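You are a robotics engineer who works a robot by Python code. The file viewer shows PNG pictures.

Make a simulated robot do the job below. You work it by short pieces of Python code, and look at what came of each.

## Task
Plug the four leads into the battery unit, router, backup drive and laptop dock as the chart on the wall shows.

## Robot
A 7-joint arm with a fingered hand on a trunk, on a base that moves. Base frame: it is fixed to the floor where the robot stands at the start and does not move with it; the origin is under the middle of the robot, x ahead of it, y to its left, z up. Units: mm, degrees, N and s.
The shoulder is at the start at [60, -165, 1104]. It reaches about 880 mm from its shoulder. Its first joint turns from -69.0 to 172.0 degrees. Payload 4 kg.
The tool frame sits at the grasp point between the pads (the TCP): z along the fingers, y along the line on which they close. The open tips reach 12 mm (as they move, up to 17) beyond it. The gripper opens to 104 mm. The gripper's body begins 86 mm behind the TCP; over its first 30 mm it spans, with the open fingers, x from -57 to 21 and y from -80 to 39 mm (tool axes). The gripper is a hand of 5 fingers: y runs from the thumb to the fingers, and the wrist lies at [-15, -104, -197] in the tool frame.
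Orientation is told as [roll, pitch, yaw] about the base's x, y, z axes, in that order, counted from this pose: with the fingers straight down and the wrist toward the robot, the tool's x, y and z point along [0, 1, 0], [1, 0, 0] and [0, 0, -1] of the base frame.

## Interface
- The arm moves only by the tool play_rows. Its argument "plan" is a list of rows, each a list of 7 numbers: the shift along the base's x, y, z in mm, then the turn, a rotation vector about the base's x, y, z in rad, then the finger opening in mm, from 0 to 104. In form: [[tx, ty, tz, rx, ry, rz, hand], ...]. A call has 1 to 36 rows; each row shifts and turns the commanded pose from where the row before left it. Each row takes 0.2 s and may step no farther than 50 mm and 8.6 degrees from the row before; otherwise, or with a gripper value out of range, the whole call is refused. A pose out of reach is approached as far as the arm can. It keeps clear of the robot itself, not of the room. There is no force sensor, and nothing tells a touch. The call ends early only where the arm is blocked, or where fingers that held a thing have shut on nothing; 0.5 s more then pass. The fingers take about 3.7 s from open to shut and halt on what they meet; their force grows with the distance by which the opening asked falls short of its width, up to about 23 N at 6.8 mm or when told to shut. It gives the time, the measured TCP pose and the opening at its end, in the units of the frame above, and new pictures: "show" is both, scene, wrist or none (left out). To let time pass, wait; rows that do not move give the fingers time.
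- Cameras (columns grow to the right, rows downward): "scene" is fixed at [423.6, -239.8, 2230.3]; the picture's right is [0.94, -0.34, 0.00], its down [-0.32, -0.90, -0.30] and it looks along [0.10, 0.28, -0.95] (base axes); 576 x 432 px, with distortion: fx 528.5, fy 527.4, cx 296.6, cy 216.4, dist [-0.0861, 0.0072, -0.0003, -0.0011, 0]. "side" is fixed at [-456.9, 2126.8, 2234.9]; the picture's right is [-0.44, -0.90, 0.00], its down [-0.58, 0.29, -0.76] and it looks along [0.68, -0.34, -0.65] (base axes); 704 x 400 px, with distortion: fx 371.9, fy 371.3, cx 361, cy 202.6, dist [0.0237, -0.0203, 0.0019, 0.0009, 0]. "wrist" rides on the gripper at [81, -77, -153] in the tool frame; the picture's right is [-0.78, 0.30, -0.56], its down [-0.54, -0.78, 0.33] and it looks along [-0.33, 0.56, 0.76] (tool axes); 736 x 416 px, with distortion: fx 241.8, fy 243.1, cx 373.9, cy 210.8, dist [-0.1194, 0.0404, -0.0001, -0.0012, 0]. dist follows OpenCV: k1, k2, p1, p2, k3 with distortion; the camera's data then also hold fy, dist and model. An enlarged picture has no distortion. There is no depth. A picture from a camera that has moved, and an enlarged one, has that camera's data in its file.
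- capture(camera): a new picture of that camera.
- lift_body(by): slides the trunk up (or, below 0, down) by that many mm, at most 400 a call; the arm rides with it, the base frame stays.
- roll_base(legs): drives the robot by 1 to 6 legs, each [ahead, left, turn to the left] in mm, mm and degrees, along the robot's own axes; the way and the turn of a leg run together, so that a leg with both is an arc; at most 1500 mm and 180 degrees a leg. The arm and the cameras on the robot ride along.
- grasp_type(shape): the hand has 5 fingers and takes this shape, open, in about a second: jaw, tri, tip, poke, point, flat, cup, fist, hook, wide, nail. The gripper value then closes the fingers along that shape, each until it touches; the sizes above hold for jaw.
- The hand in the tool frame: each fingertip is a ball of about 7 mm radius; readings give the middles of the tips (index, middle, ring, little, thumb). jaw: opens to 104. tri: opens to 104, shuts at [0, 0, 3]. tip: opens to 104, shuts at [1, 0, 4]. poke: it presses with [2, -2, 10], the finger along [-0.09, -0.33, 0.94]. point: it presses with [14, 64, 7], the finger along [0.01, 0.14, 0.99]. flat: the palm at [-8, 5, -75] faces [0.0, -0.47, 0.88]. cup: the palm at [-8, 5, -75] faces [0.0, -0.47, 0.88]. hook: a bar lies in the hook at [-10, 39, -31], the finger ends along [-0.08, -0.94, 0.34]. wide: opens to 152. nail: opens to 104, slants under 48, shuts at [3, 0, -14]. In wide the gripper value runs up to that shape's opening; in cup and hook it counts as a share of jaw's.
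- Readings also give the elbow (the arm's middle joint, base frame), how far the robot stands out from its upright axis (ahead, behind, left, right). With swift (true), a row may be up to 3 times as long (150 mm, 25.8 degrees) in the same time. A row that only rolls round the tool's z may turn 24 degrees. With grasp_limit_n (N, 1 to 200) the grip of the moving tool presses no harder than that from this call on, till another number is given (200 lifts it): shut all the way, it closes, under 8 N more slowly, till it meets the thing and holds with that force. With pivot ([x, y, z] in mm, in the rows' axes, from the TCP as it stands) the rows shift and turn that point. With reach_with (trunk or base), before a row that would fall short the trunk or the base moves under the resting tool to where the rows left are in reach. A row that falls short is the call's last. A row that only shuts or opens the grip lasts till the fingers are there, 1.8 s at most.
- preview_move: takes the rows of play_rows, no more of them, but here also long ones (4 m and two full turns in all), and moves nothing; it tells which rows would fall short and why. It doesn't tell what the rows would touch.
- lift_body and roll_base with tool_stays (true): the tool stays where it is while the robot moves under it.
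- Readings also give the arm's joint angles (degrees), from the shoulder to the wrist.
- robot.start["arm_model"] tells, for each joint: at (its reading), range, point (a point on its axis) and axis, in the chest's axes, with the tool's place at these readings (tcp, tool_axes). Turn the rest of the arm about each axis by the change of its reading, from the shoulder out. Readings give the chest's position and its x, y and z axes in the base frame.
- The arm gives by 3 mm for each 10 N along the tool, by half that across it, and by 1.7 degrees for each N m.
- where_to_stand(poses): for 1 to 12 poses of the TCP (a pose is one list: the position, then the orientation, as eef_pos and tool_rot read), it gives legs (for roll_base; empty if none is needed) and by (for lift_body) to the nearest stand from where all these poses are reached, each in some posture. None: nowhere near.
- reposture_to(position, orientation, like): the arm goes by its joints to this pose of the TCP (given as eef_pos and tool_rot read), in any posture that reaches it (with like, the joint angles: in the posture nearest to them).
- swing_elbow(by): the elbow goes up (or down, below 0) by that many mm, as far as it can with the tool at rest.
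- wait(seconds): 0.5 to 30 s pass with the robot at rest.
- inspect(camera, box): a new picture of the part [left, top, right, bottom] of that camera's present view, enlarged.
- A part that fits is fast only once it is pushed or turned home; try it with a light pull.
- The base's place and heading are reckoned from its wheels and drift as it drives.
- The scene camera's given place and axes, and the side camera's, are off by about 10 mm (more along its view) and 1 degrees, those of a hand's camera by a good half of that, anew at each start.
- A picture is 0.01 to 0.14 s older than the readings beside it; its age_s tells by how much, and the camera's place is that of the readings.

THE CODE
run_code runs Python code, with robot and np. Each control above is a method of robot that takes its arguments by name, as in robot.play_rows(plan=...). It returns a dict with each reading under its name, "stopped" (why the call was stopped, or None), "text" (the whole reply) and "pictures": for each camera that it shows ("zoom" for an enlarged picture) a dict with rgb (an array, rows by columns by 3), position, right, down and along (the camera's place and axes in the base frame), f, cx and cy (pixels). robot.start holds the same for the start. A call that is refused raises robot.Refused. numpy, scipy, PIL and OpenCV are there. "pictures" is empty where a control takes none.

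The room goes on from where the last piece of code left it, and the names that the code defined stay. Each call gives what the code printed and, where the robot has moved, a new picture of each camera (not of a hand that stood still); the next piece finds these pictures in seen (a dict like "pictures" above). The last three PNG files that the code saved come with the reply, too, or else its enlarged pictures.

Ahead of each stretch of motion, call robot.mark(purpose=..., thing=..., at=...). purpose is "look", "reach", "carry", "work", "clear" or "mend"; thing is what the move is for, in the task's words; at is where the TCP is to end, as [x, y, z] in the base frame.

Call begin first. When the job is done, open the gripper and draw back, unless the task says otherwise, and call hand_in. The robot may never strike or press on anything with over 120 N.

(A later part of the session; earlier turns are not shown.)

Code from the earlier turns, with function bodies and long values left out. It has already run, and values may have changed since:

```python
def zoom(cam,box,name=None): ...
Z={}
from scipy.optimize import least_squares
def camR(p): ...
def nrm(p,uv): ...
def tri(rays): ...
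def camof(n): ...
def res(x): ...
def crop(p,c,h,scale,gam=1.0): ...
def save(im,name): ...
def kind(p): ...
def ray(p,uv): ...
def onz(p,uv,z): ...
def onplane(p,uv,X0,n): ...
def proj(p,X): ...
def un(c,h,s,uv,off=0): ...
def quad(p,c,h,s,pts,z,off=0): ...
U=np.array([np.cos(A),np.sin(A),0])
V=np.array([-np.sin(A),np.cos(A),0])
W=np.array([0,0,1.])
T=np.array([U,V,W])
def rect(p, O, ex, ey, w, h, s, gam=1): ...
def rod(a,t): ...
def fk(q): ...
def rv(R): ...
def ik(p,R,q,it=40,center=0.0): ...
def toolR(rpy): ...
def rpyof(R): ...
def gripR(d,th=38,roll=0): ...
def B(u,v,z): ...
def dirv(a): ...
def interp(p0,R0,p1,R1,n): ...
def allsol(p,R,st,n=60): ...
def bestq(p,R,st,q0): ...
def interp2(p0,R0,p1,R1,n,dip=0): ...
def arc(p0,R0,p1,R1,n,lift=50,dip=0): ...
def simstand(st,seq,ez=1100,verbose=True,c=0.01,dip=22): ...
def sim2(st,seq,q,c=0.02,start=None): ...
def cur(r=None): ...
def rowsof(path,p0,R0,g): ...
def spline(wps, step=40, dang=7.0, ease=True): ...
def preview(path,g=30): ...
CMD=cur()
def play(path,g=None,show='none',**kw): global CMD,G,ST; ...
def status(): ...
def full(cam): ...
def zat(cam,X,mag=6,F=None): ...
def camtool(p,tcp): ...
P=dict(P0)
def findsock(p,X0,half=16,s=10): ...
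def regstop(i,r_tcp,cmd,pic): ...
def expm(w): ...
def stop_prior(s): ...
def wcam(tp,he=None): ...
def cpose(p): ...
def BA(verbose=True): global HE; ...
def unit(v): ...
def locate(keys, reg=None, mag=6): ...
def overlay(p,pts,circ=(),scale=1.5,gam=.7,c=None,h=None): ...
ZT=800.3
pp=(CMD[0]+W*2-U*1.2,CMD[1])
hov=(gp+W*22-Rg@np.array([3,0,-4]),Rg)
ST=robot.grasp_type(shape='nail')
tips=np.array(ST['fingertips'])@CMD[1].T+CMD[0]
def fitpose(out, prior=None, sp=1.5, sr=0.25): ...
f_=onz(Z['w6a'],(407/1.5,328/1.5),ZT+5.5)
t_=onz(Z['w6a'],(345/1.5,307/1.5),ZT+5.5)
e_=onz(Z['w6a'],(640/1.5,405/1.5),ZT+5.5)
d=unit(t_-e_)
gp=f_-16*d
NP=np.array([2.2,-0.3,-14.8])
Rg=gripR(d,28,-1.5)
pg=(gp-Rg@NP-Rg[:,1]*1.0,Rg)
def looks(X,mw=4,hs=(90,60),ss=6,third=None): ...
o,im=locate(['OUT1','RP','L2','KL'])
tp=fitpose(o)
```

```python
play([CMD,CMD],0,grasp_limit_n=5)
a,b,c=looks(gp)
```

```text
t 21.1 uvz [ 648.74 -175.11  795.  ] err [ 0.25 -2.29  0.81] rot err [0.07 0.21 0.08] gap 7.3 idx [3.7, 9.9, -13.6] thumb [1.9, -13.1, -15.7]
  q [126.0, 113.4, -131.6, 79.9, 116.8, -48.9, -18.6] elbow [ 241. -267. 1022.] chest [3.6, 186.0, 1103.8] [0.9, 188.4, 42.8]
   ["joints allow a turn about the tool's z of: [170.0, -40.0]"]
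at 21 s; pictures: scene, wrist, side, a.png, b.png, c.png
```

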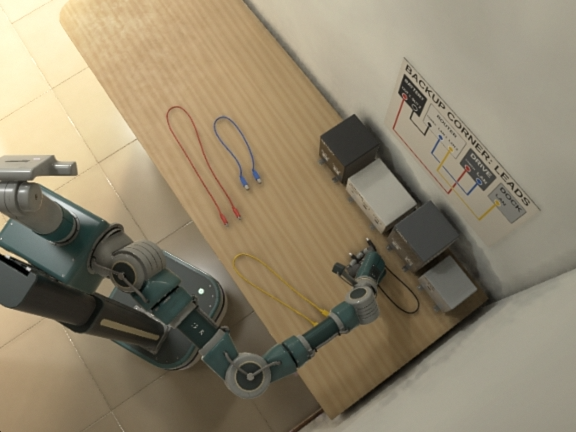

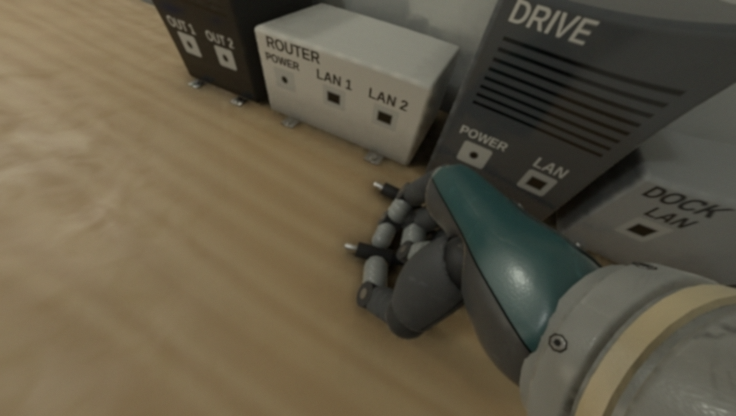

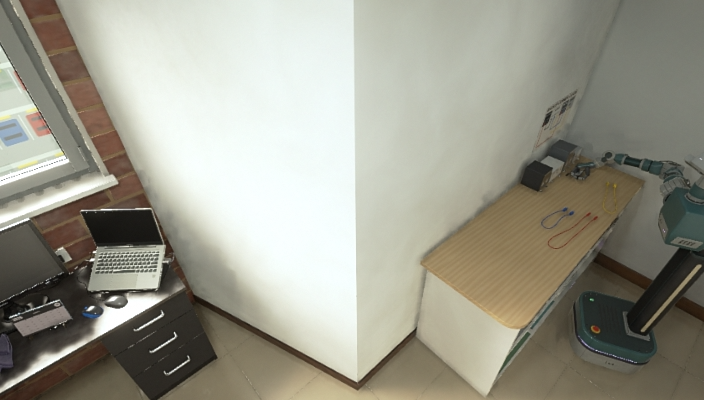

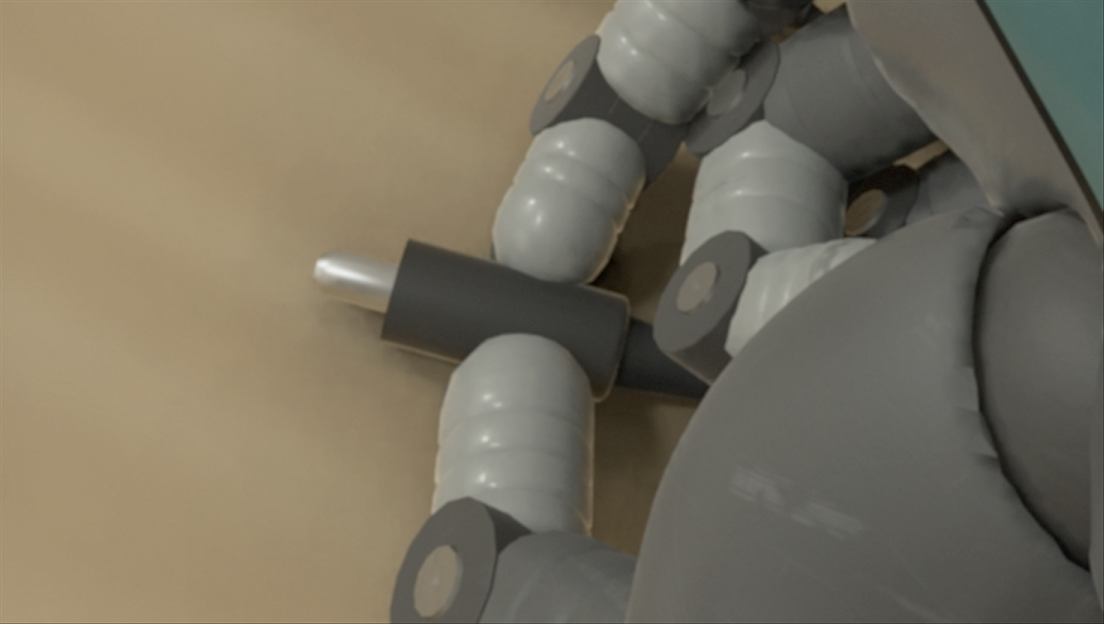

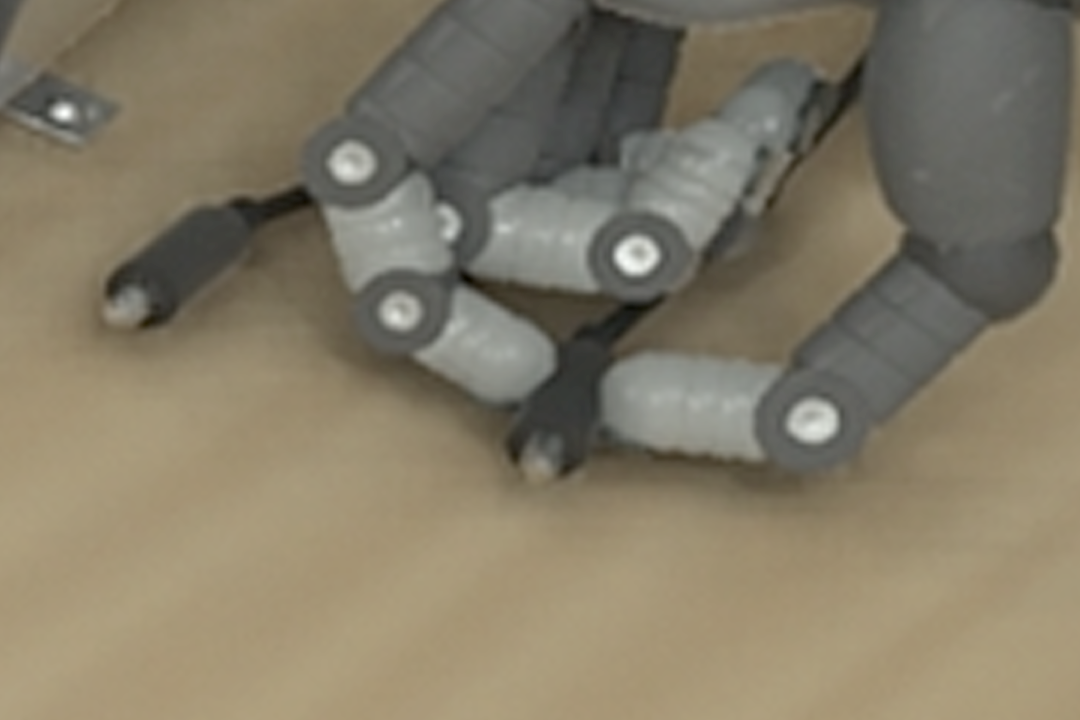

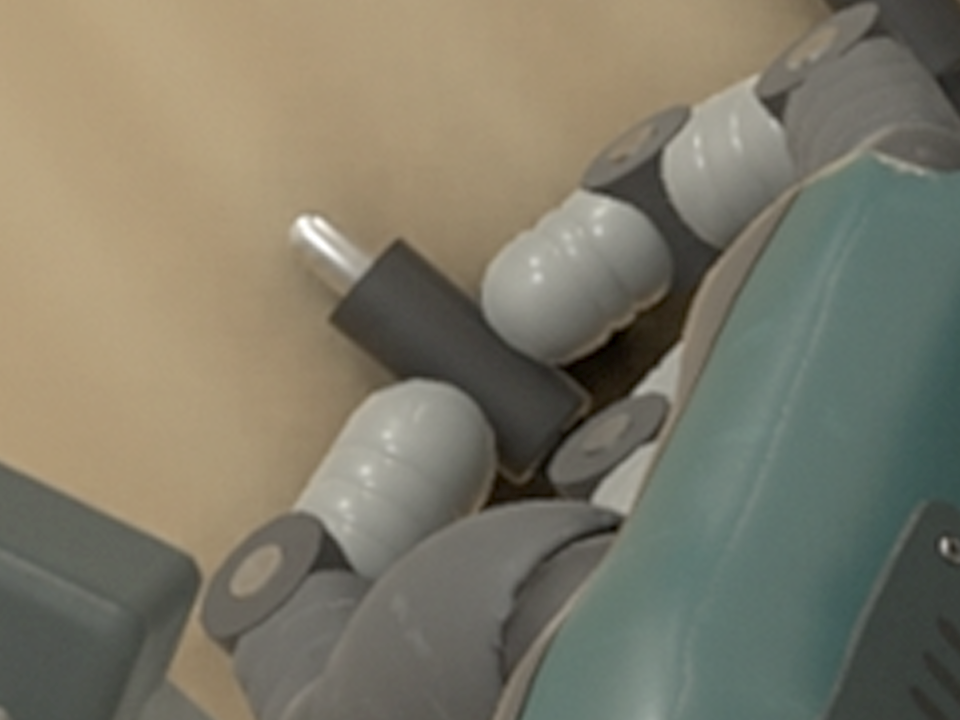

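```python
robot.mark(purpose='carry',thing='black lead',at=[float(x) for x in P['OUT2']-U*35-W*12])
p0,R0=CMD
play([(p0,R0),(p0,R0)]+[(p0+W*z,R0) for z in (5,13,21,30,40)],0,grasp_limit_n=12)
a,b,c=looks(gp+W*40)
```

```text
t 23.0 uvz [ 648.51 -173.79  834.9 ] err [ 0.02 -0.97  0.71] rot err [0.07 0.21 0.08] gap 5.4 idx [3.9, 8.7, -13.2] thumb [3.1, -13.2, -15.7]
  q [122.2, 113.4, -122.8, 82.5, 114.1, -53.0, -13.7] elbow [ 239. -265. 1028.] chest [3.5, 185.9, 1103.8] [0.9, 188.4, 42.8]
   ["joints allow a turn about the tool's z of: [170.0, -40.0]"]
at 23 s; pictures: scene, wrist, side, a.png, b.png, c.png
```

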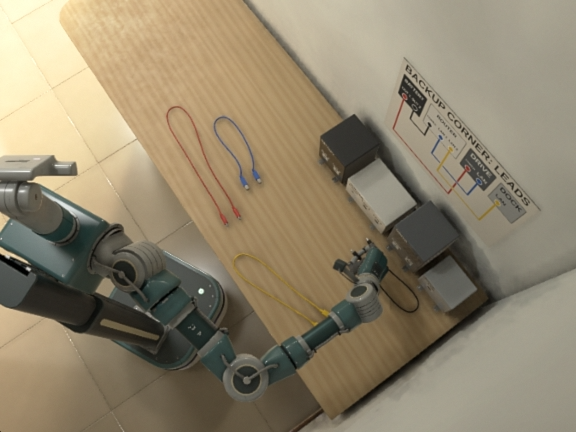

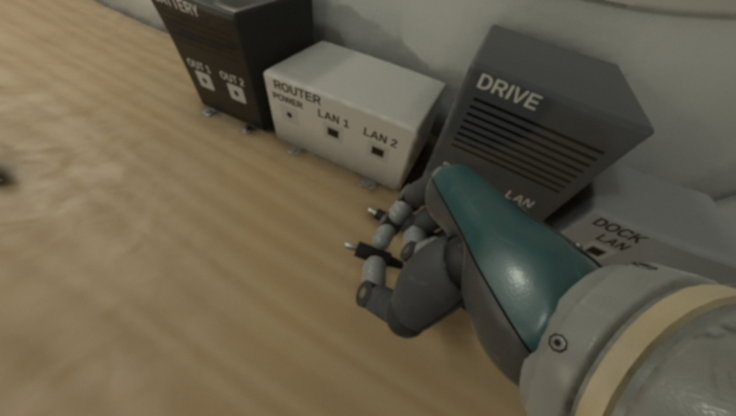

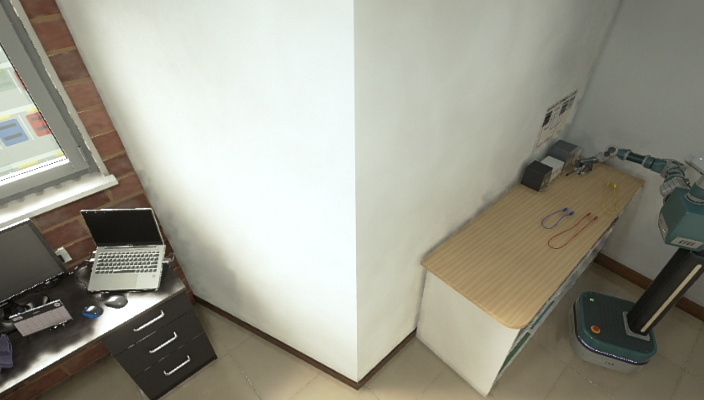

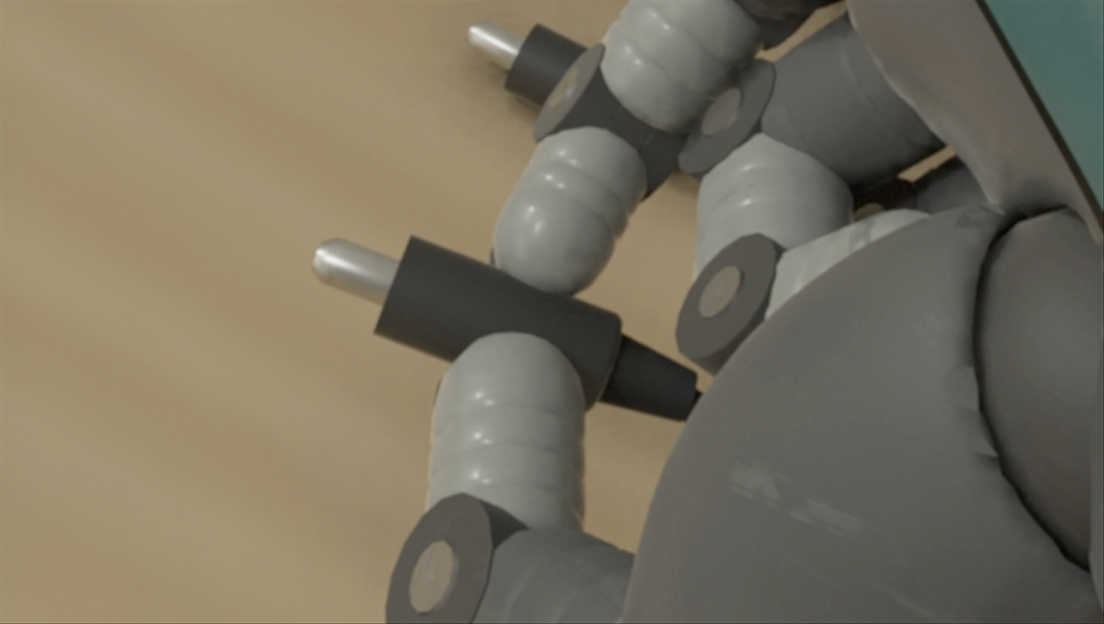

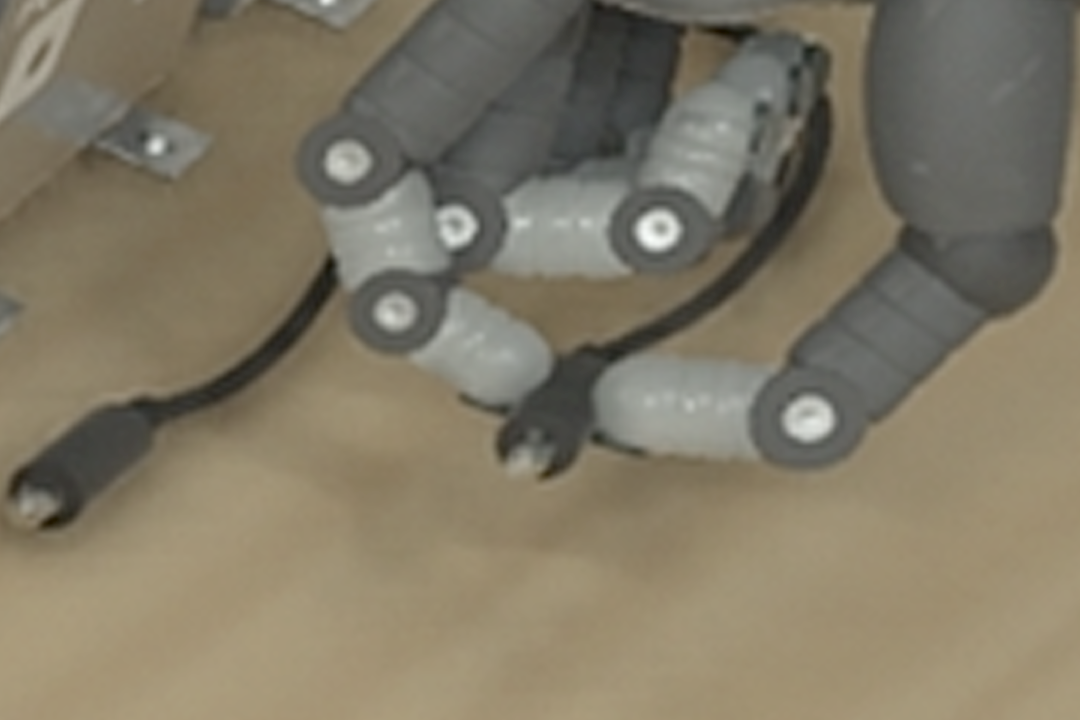

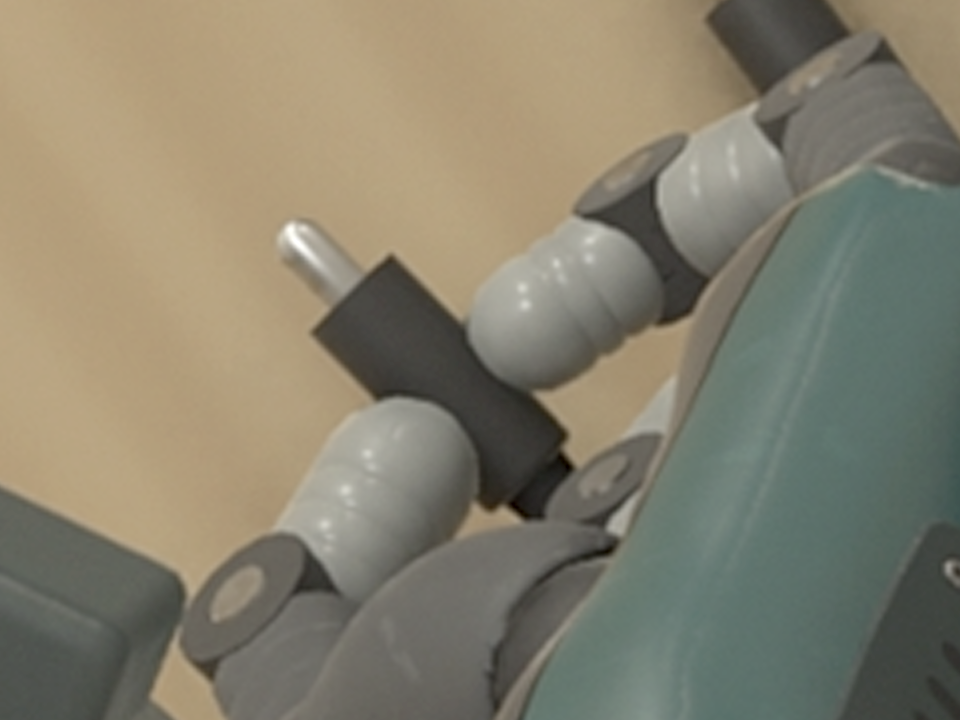

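```python
Rt=gripR(dirv(-4),28,0);NH=np.array([3.5,-1.5,-13])
tgt=(P['OUT2']-U*38-Rt@NH,Rt)
Rm=gripR(dirv(35),26,0);mid=(B(665,-25,855)-Rm@NH,Rm)
path=spline([CMD,mid,(tgt[0]-U*18-V*4+W*2,Rt),tgt],28,6)
print(len(path));preview(path,0)
```

```text
19
every row is in reach
at 23 s; pictures: scene, wrist, side
```

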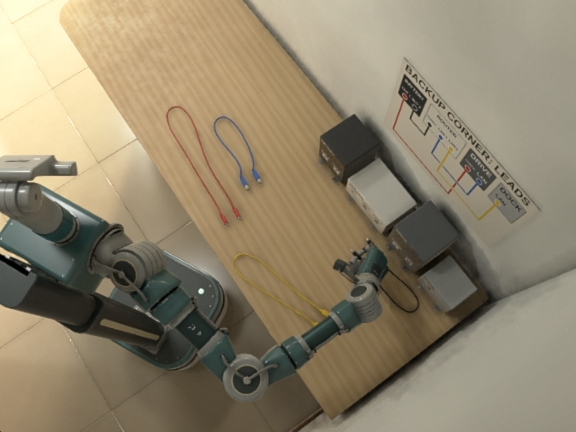

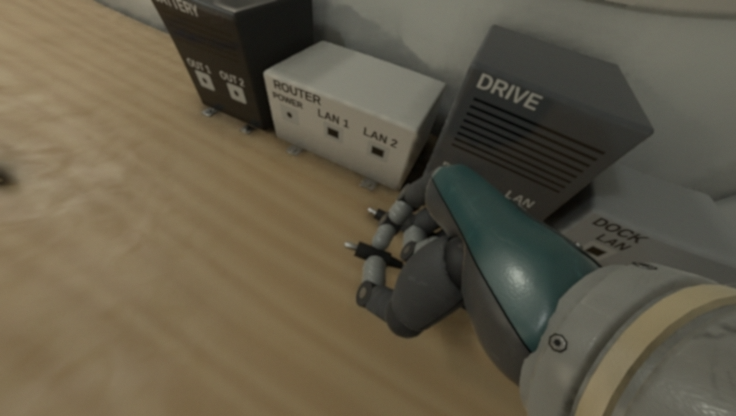

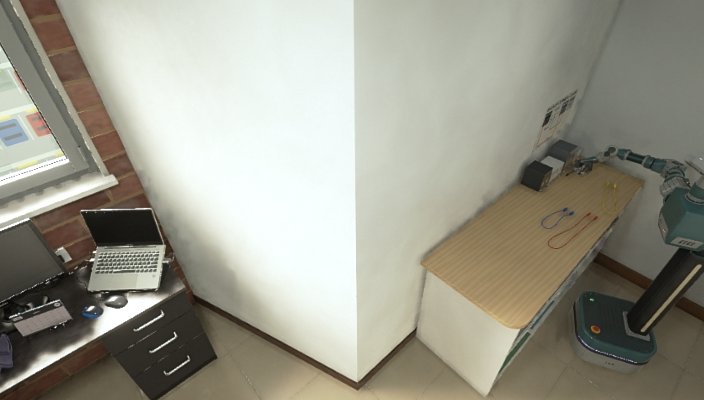

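```python
play(path,0)
a,b,c=looks(P['OUT2']-U*22)
```

```text
t 27.3 uvz [713.56  52.78 834.7 ] err [-0.92 -0.49  3.29] rot err [0.02 0.3  0.1 ] gap 5.5 idx [3.9, 8.7, -13.2] thumb [3.1, -13.2, -15.7]
  q [92.1, 58.9, -109.7, 100.1, 53.8, -102.3, 172.7] elbow [ 478. -107. 1099.] chest [4.1, 188.7, 1102.9] [0.9, 188.4, 42.8]
   ["joints allow a turn about the tool's z of: [10.0, -130.0]"]
at 27 s; pictures: scene, wrist, side, a.png, b.png, c.png
```

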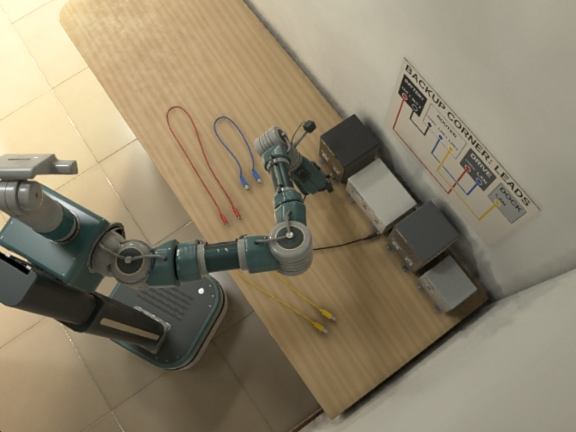

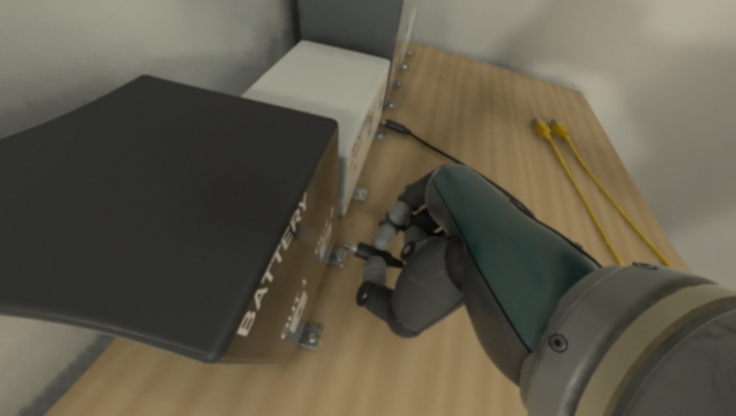

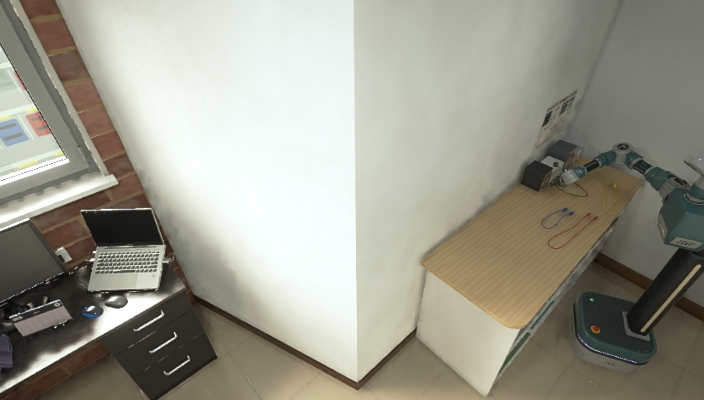

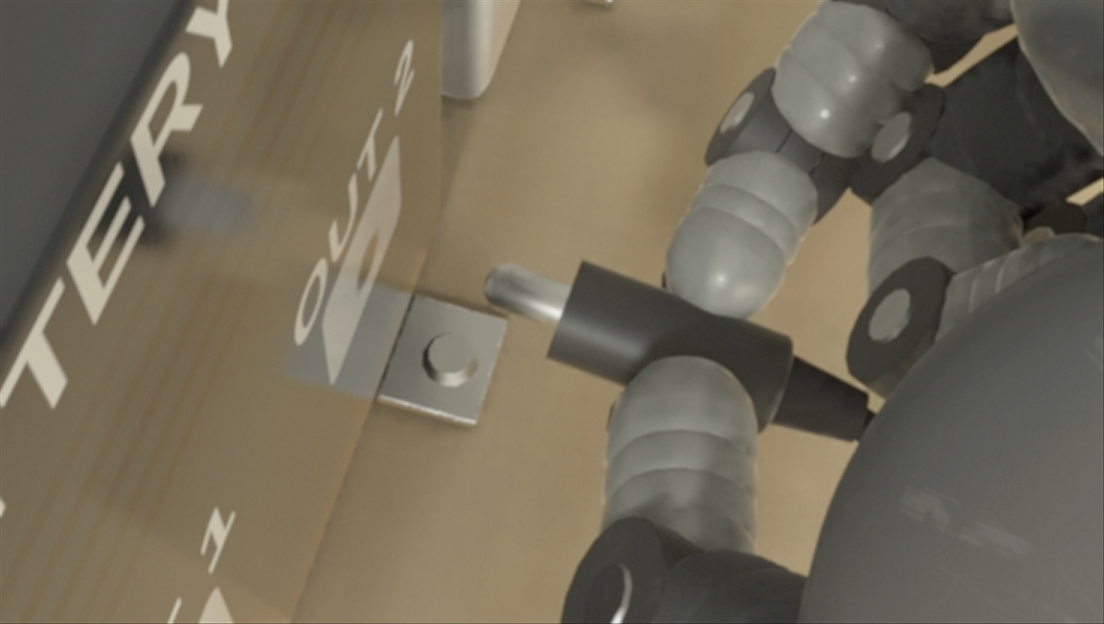

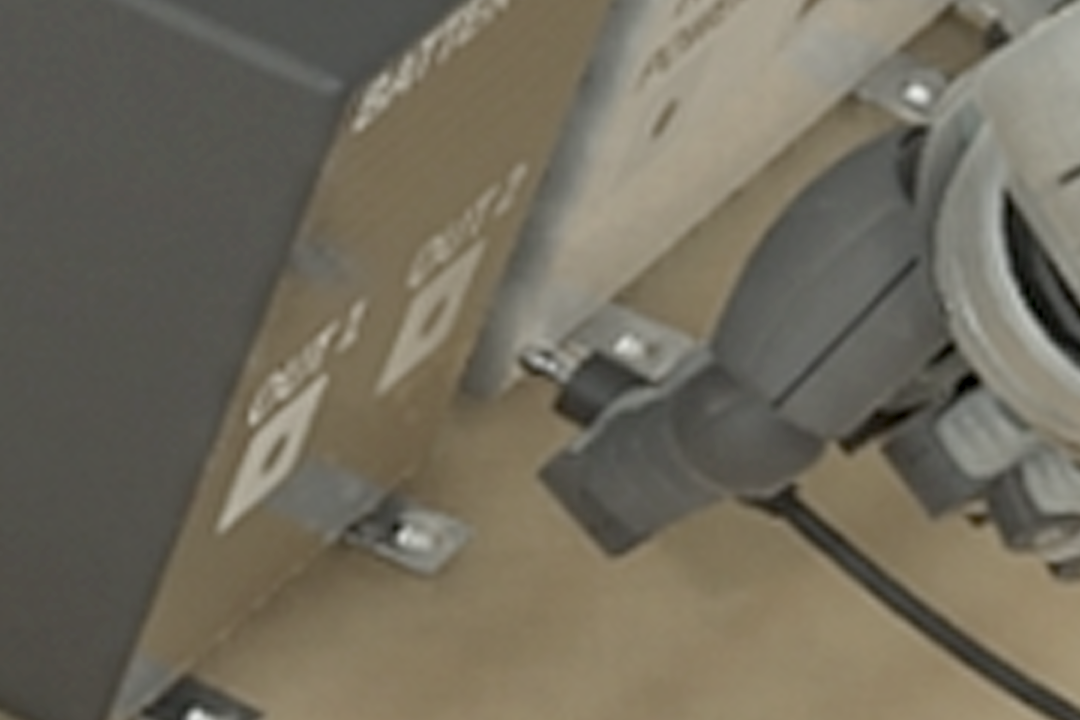

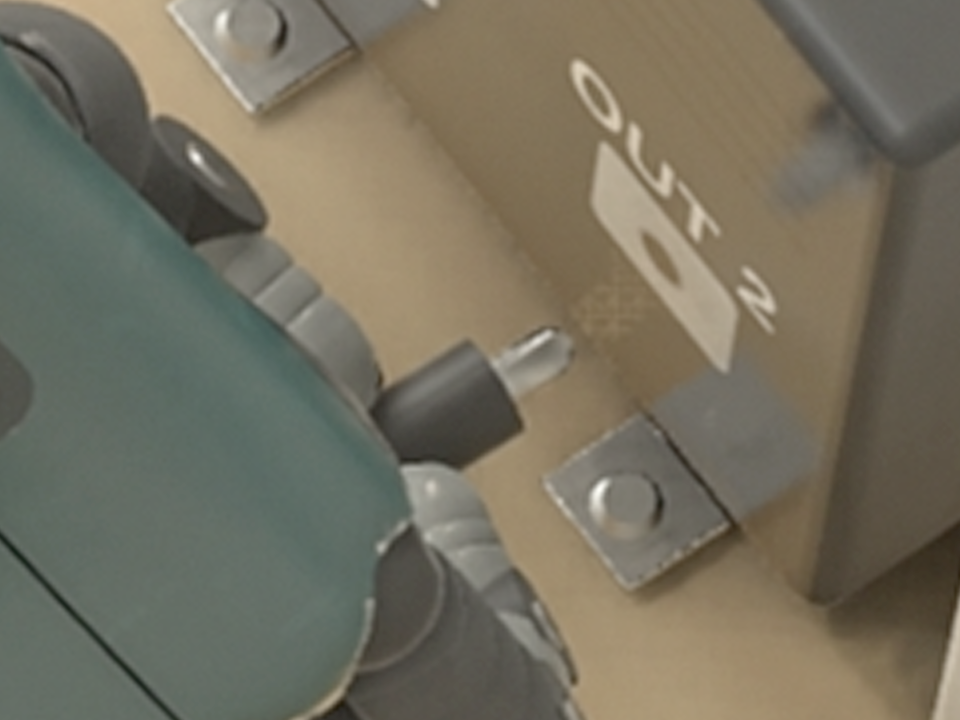

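```python
def ua(u,v): return (u/1.5,v/1.5)
def ub(u,v): return (262+u/6,138+v/6)
def uc(u,v): return (168+u/4,127+v/4)
def anchor(p,uv,X):
    p.pop('pose',None);o,R=cpose(p);_,d=ray(p,uv);e=(X-o)-d*((X-o)@d);p['pose']=(o+e,R);return e
def rel(k,sock,pts):
    pics=dict(a=(a,ua),b=(b,ub),c=(c,uc))
    for n,uv in sock.items(): print('anchor',n,T@anchor(pics[n][0],pics[n][1](*uv),P[k]))
    out={}
    for nm,o in pts.items():
        Am=np.zeros((3,3));bb=np.zeros(3);rs=[]
        for n,uv in o.items():
            oo,dd=ray(pics[n][0],pics[n][1](*uv));M=(np.eye(3)-np.outer(dd,dd))*dict(a=4,c=1,b=.15)[n];Am+=M;bb+=M@oo;rs.append((oo,dd))
        X=np.linalg.solve(Am,bb);out[nm]=X;print(nm,T@(X-P[k]),'res',np.array([np.linalg.norm(np.cross(X-oo,dd)) for oo,dd in rs]))
    return out
def angs(d): d=T@unit(d);return np.degrees([np.arctan2(d[1],d[0]),np.arcsin(d[2])])
m=rel('OUT2',dict(a=(367,259),b=(437,314),c=(661,259)),dict(tip=dict(a=(485,281),b=(522,355),c=(570,340)),front=dict(a=(565.5,309),b=(577,380),c=(496.5,384)),end=dict(a=(863,416),b=(783,500)),screw=dict(a=(452,353),b=(415,530),c=(631,499))))
print(angs(m['tip']-m['front']),angs(m['tip']-m['end']),T@(P['bs2']-P['OUT2']))
def lineplane(p,f,q1,q2): return unit(np.cross(ray(p,f(*q1))[1],ray(p,f(*q2))[1]))
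def linedir(*ns):
    v=np.linalg.svd(np.array(ns))[2][-1];return v*np.sign(v@U)
dd=linedir(lineplane(a,ua,(485,281),(863,416)),lineplane(c,uc,(470,341),(385,393)),lineplane(c,uc,(523,427),(458,468)),lineplane(a,ua,(565.5,309),(863,416)));print(angs(dd))
print('pinch',T@(CMD[0]+CMD[1]@[3.5,-2.2,-14.5]-P['OUT2']))
```

```text
anchor a [-0.38 -0.44  0.12]
anchor b [ 0.39  0.52 -0.63]
anchor c [-0.08  0.11  0.01]
tip [-13.29  -1.55  -0.81] res [0.03 0.61 0.15]
front [-22.85  -0.87  -0.79] res [0.11 0.24 0.4 ]
end [-58.5    1.    -3.53] res [0.04 0.95]
screw [ -7.44  -8.6  -41.73] res [0.11 1.6  0.32]
[-4.06 -0.1 ] [-3.23  3.43] [ -6.1   -8.11 -42.52]
[-3.41  3.17]
pinch [-38.65   0.75   1.32]
at 27 s; pictures: none, as the robot has not moved
```

```python
def align(k,tip,d,gap,frac=1.0,extraR=None):
    w=np.cross(unit(d),U);dR=expm(w*frac)
    if extraR is not None: dR=extraR@dR
    return (P[k]-U*gap+dR@(CMD[0]-tip),dR@CMD[1])
tg=align('OUT2',m['tip'],dd,2.5,.85)
play(interp(*CMD,*tg,3),0)
a,b,c=looks(P['OUT2']-U*15)
```

```text
t 28.8 uvz [723.59  53.84 834.8 ] err [-1.16  0.15  1.54] rot err [ 0.12 -0.09 -0.09] gap 5.5 idx [3.9, 8.7, -13.2] thumb [3.1, -13.2, -15.7]
  q [92.5, 58.8, -109.4, 97.8, 54.3, -100.4, 167.3] elbow [ 477. -109. 1104.] chest [4.2, 188.8, 1102.9] [0.9, 188.4, 42.8]
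   ["joints allow a turn about the tool's z of: [10.0, -130.0]"]
at 29 s; pictures: scene, wrist, side, a.png, b.png, c.png
```

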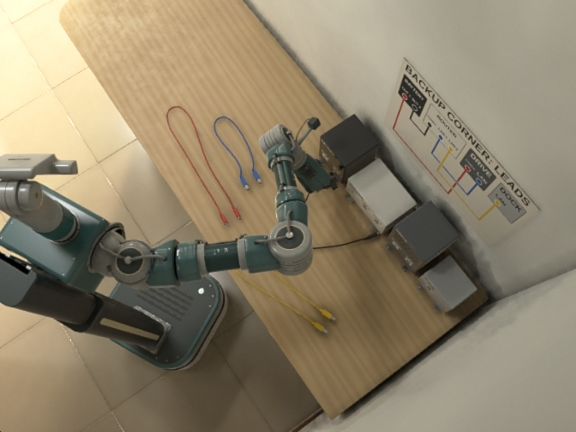

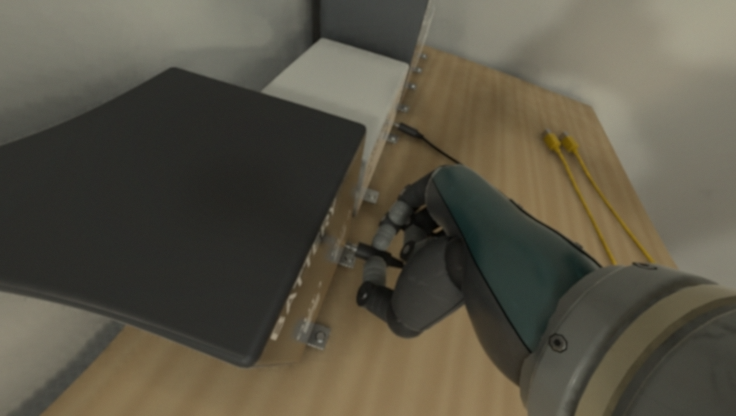

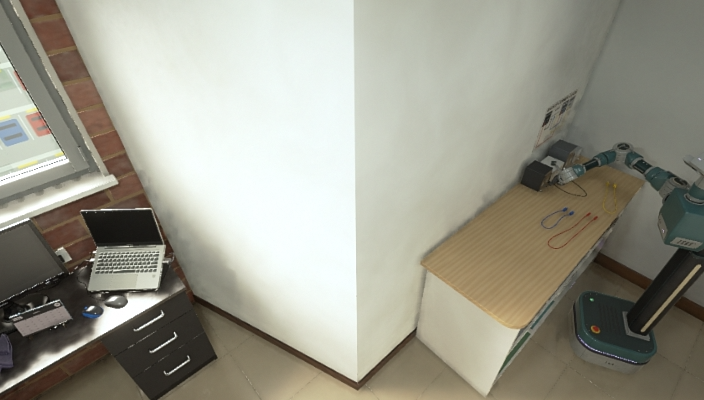

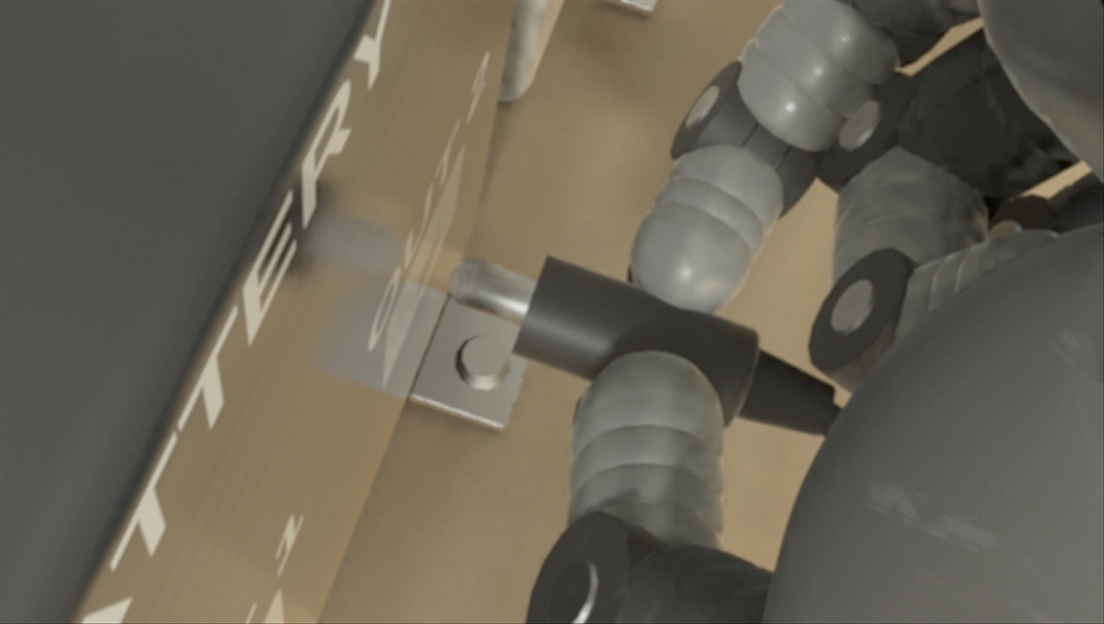

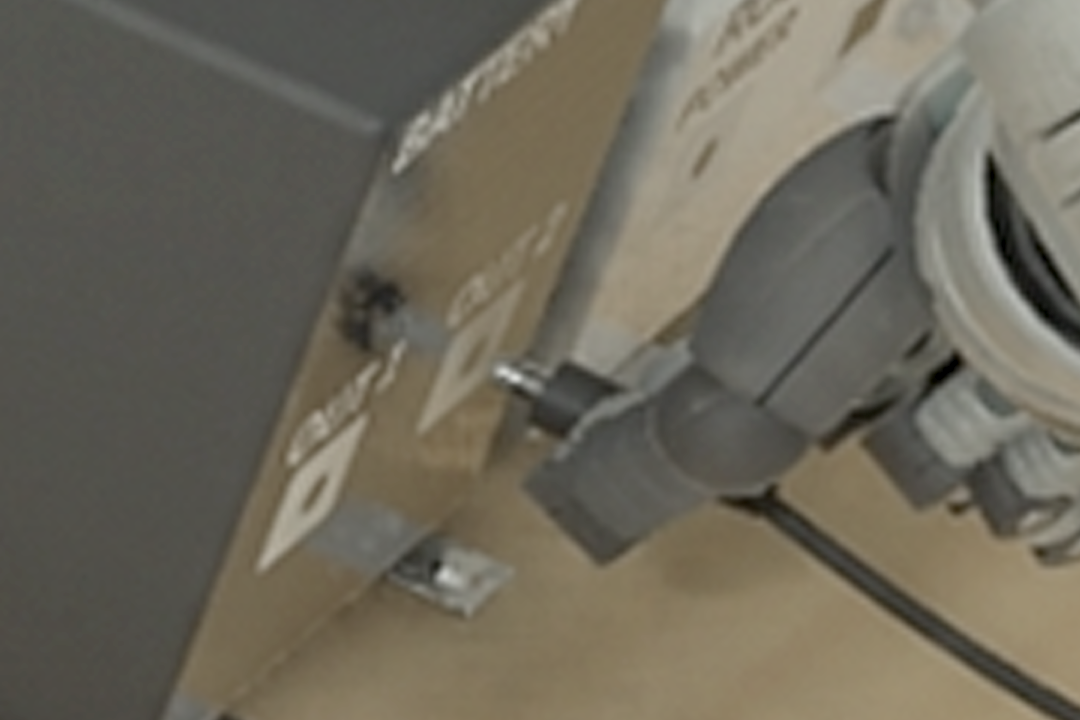

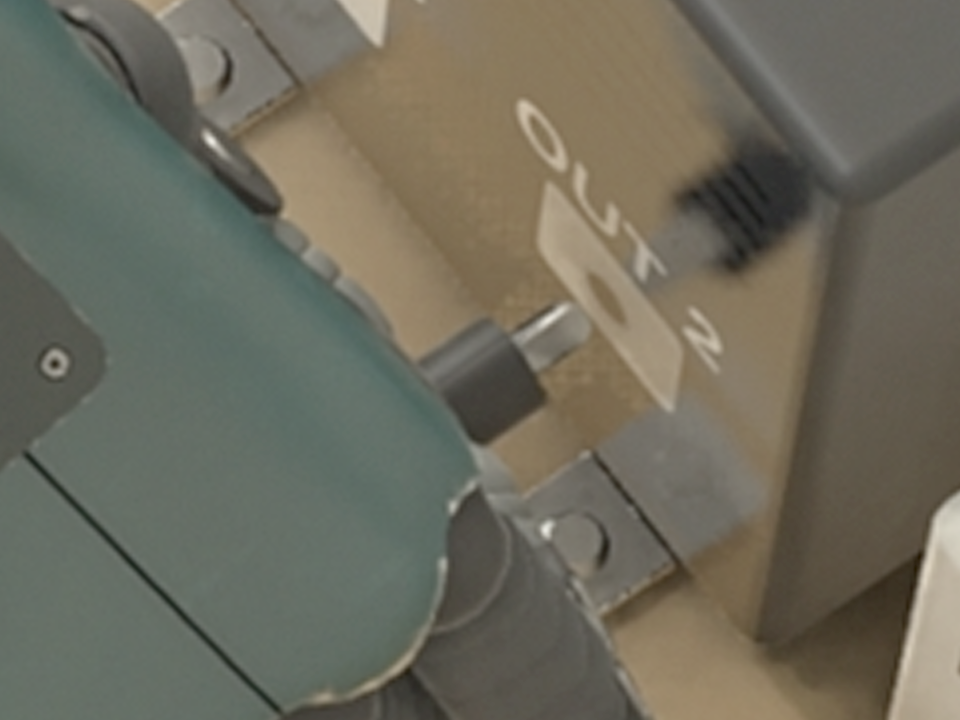

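```python
m=rel('OUT2',dict(a=(426,265),b=(477,354),c=(609,299)),dict(tip=dict(a=(451,277),b=(495,370),c=(586,316)),front=dict(a=(530.5,304),b=(550,391),c=(516,360)),screw=dict(a=(487,357),c=(579,539))))
```

```text
anchor a [-0.84 -0.37  0.08]
anchor b [ 0.43  0.56 -0.67]
anchor c [-0.2   0.24  0.01]
tip [-3.05  0.06 -0.76] res [0.02 0.57 0.13]
front [-12.51   0.3   -0.04] res [0.1  0.44 0.38]
screw [ -8.07  -8.49 -40.72] res [0.18 0.71]
at 29 s; pictures: none, as the robot has not moved
```

```python
def push(dist,first=np.zeros(3),step=2.5,**kw):
    p0,R0=CMD;n=max(1,int(np.ceil(abs(dist)/step)))
    return play([(p0+first+U*dist*(i+1)/n,R0) for i in range(n)],**kw)
robot.mark(purpose='work',thing='black lead',at=[float(x) for x in CMD[0]+U*15])
push(15,W*.4)
a,b,c=looks(P['OUT2']-U*15)
```

```text
t 30.7 uvz [737.73  52.94 833.9 ] err [-2.03 -0.76  0.24] rot err [ 0.12 -0.19  0.01] gap 5.9 idx [3.9, 8.7, -13.2] thumb [2.3, -12.6, -14.8]
  q [90.2, 57.9, -106.5, 94.3, 53.1, -100.0, 164.7] elbow [ 479. -103. 1096.] chest [3.1, 187.0, 1104.6] [0.8, 188.4, 42.8]
   ["joints allow a turn about the tool's z of: [20.0, -130.0]"]
at 31 s; pictures: scene, wrist, side, a.png, b.png, c.png
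```

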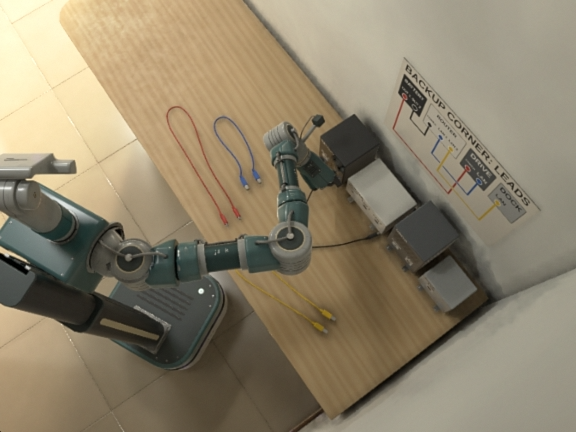

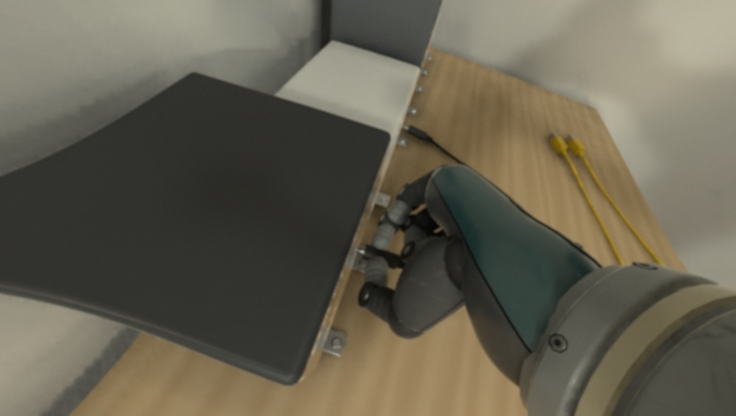

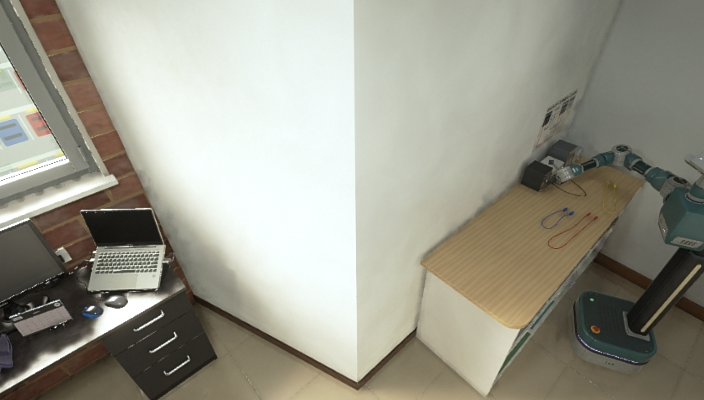

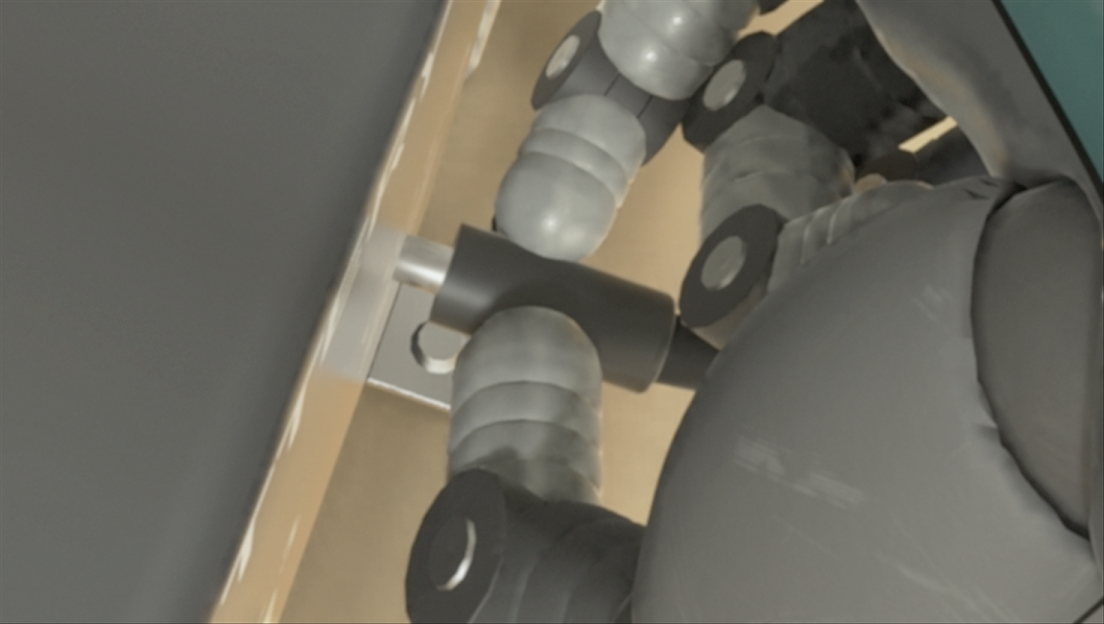

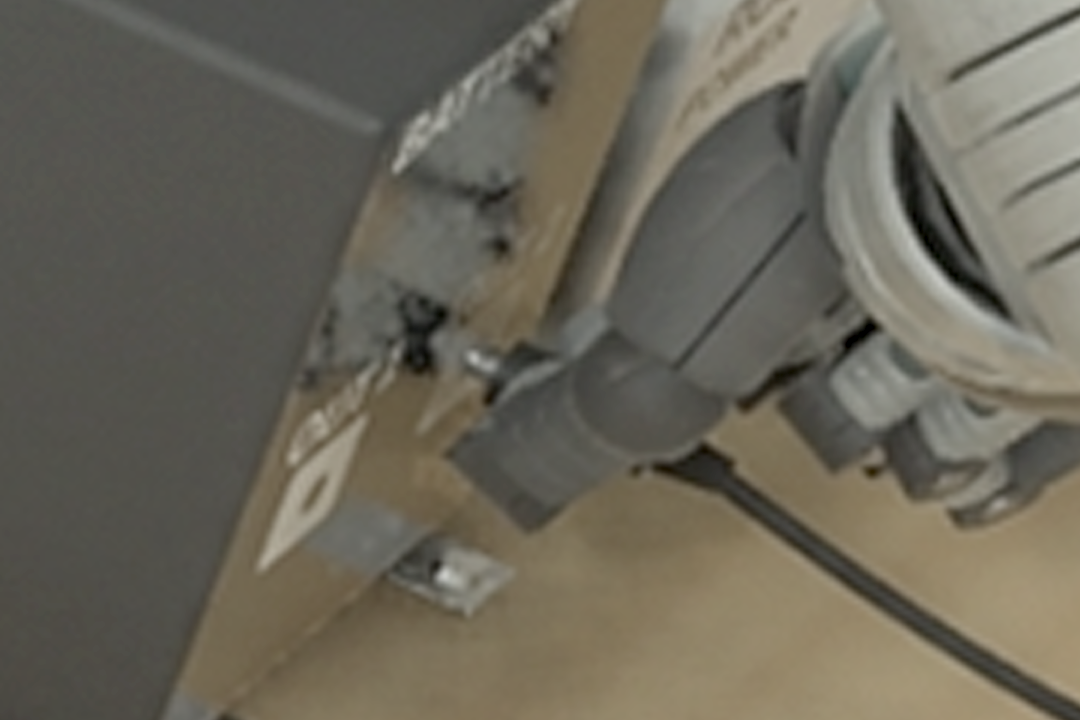

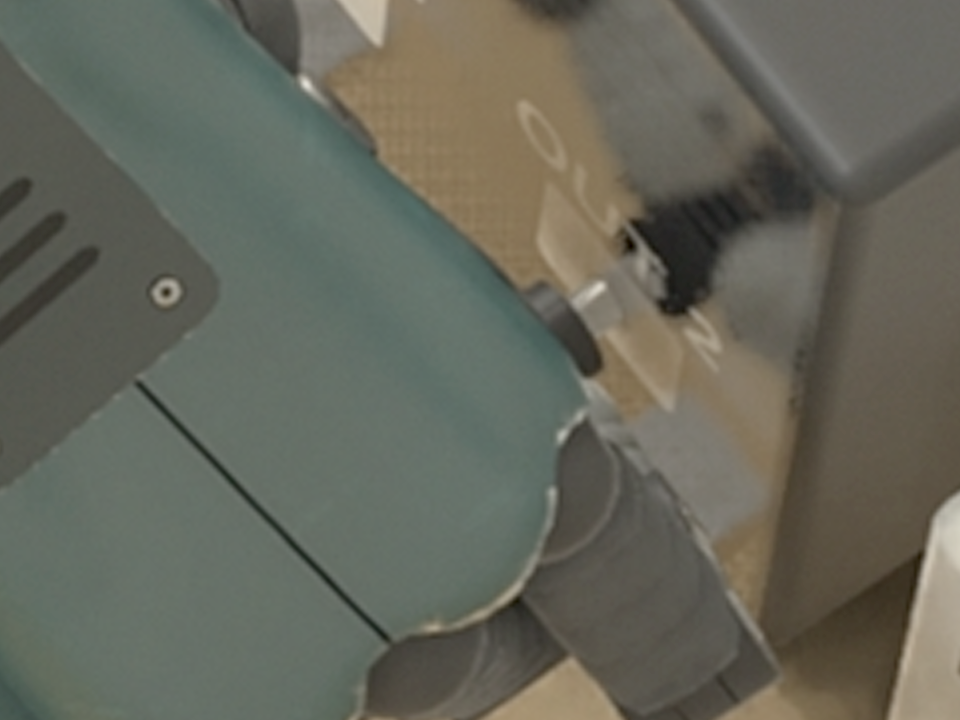

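```python
play([CMD,CMD],0,grasp_limit_n=200)
push(6.5,step=2.2)
a,b,c=looks(P['OUT2']-U*15)
```

```text
t 31.5 uvz [738.26  52.99 833.8 ] err [-1.49 -0.71  0.14] rot err [ 0.12 -0.19  0.01] gap 5.5 idx [3.9, 8.7, -13.2] thumb [0.9, -11.3, -15.1]
  q [86.7, 58.2, -102.2, 94.1, 51.2, -101.1, 163.8] elbow [ 478. -104. 1089.] chest [3.3, 188.9, 1106.5] [0.9, 188.4, 42.8]
   ["joints allow a turn about the tool's z of: [20.0, -130.0]"]
t 32.4 uvz [741.45  54.22 833.4 ] err [-4.8   0.53 -0.26] rot err [0.02 0.21 0.01] gap 5.6 idx [3.9, 8.7, -13.2] thumb [1.0, -11.9, -16.0]
  q [86.6, 57.6, -102.1, 92.5, 51.3, -100.6, 162.8] elbow [ 480. -101. 1090.] chest [2.9, 187.9, 1106.8] [0.7, 188.4, 42.8]
   ["joints allow a turn about the tool's z of: [20.0, -130.0]"]
at 32 s; pictures: scene, wrist, side, a.png, b.png, c.png
```

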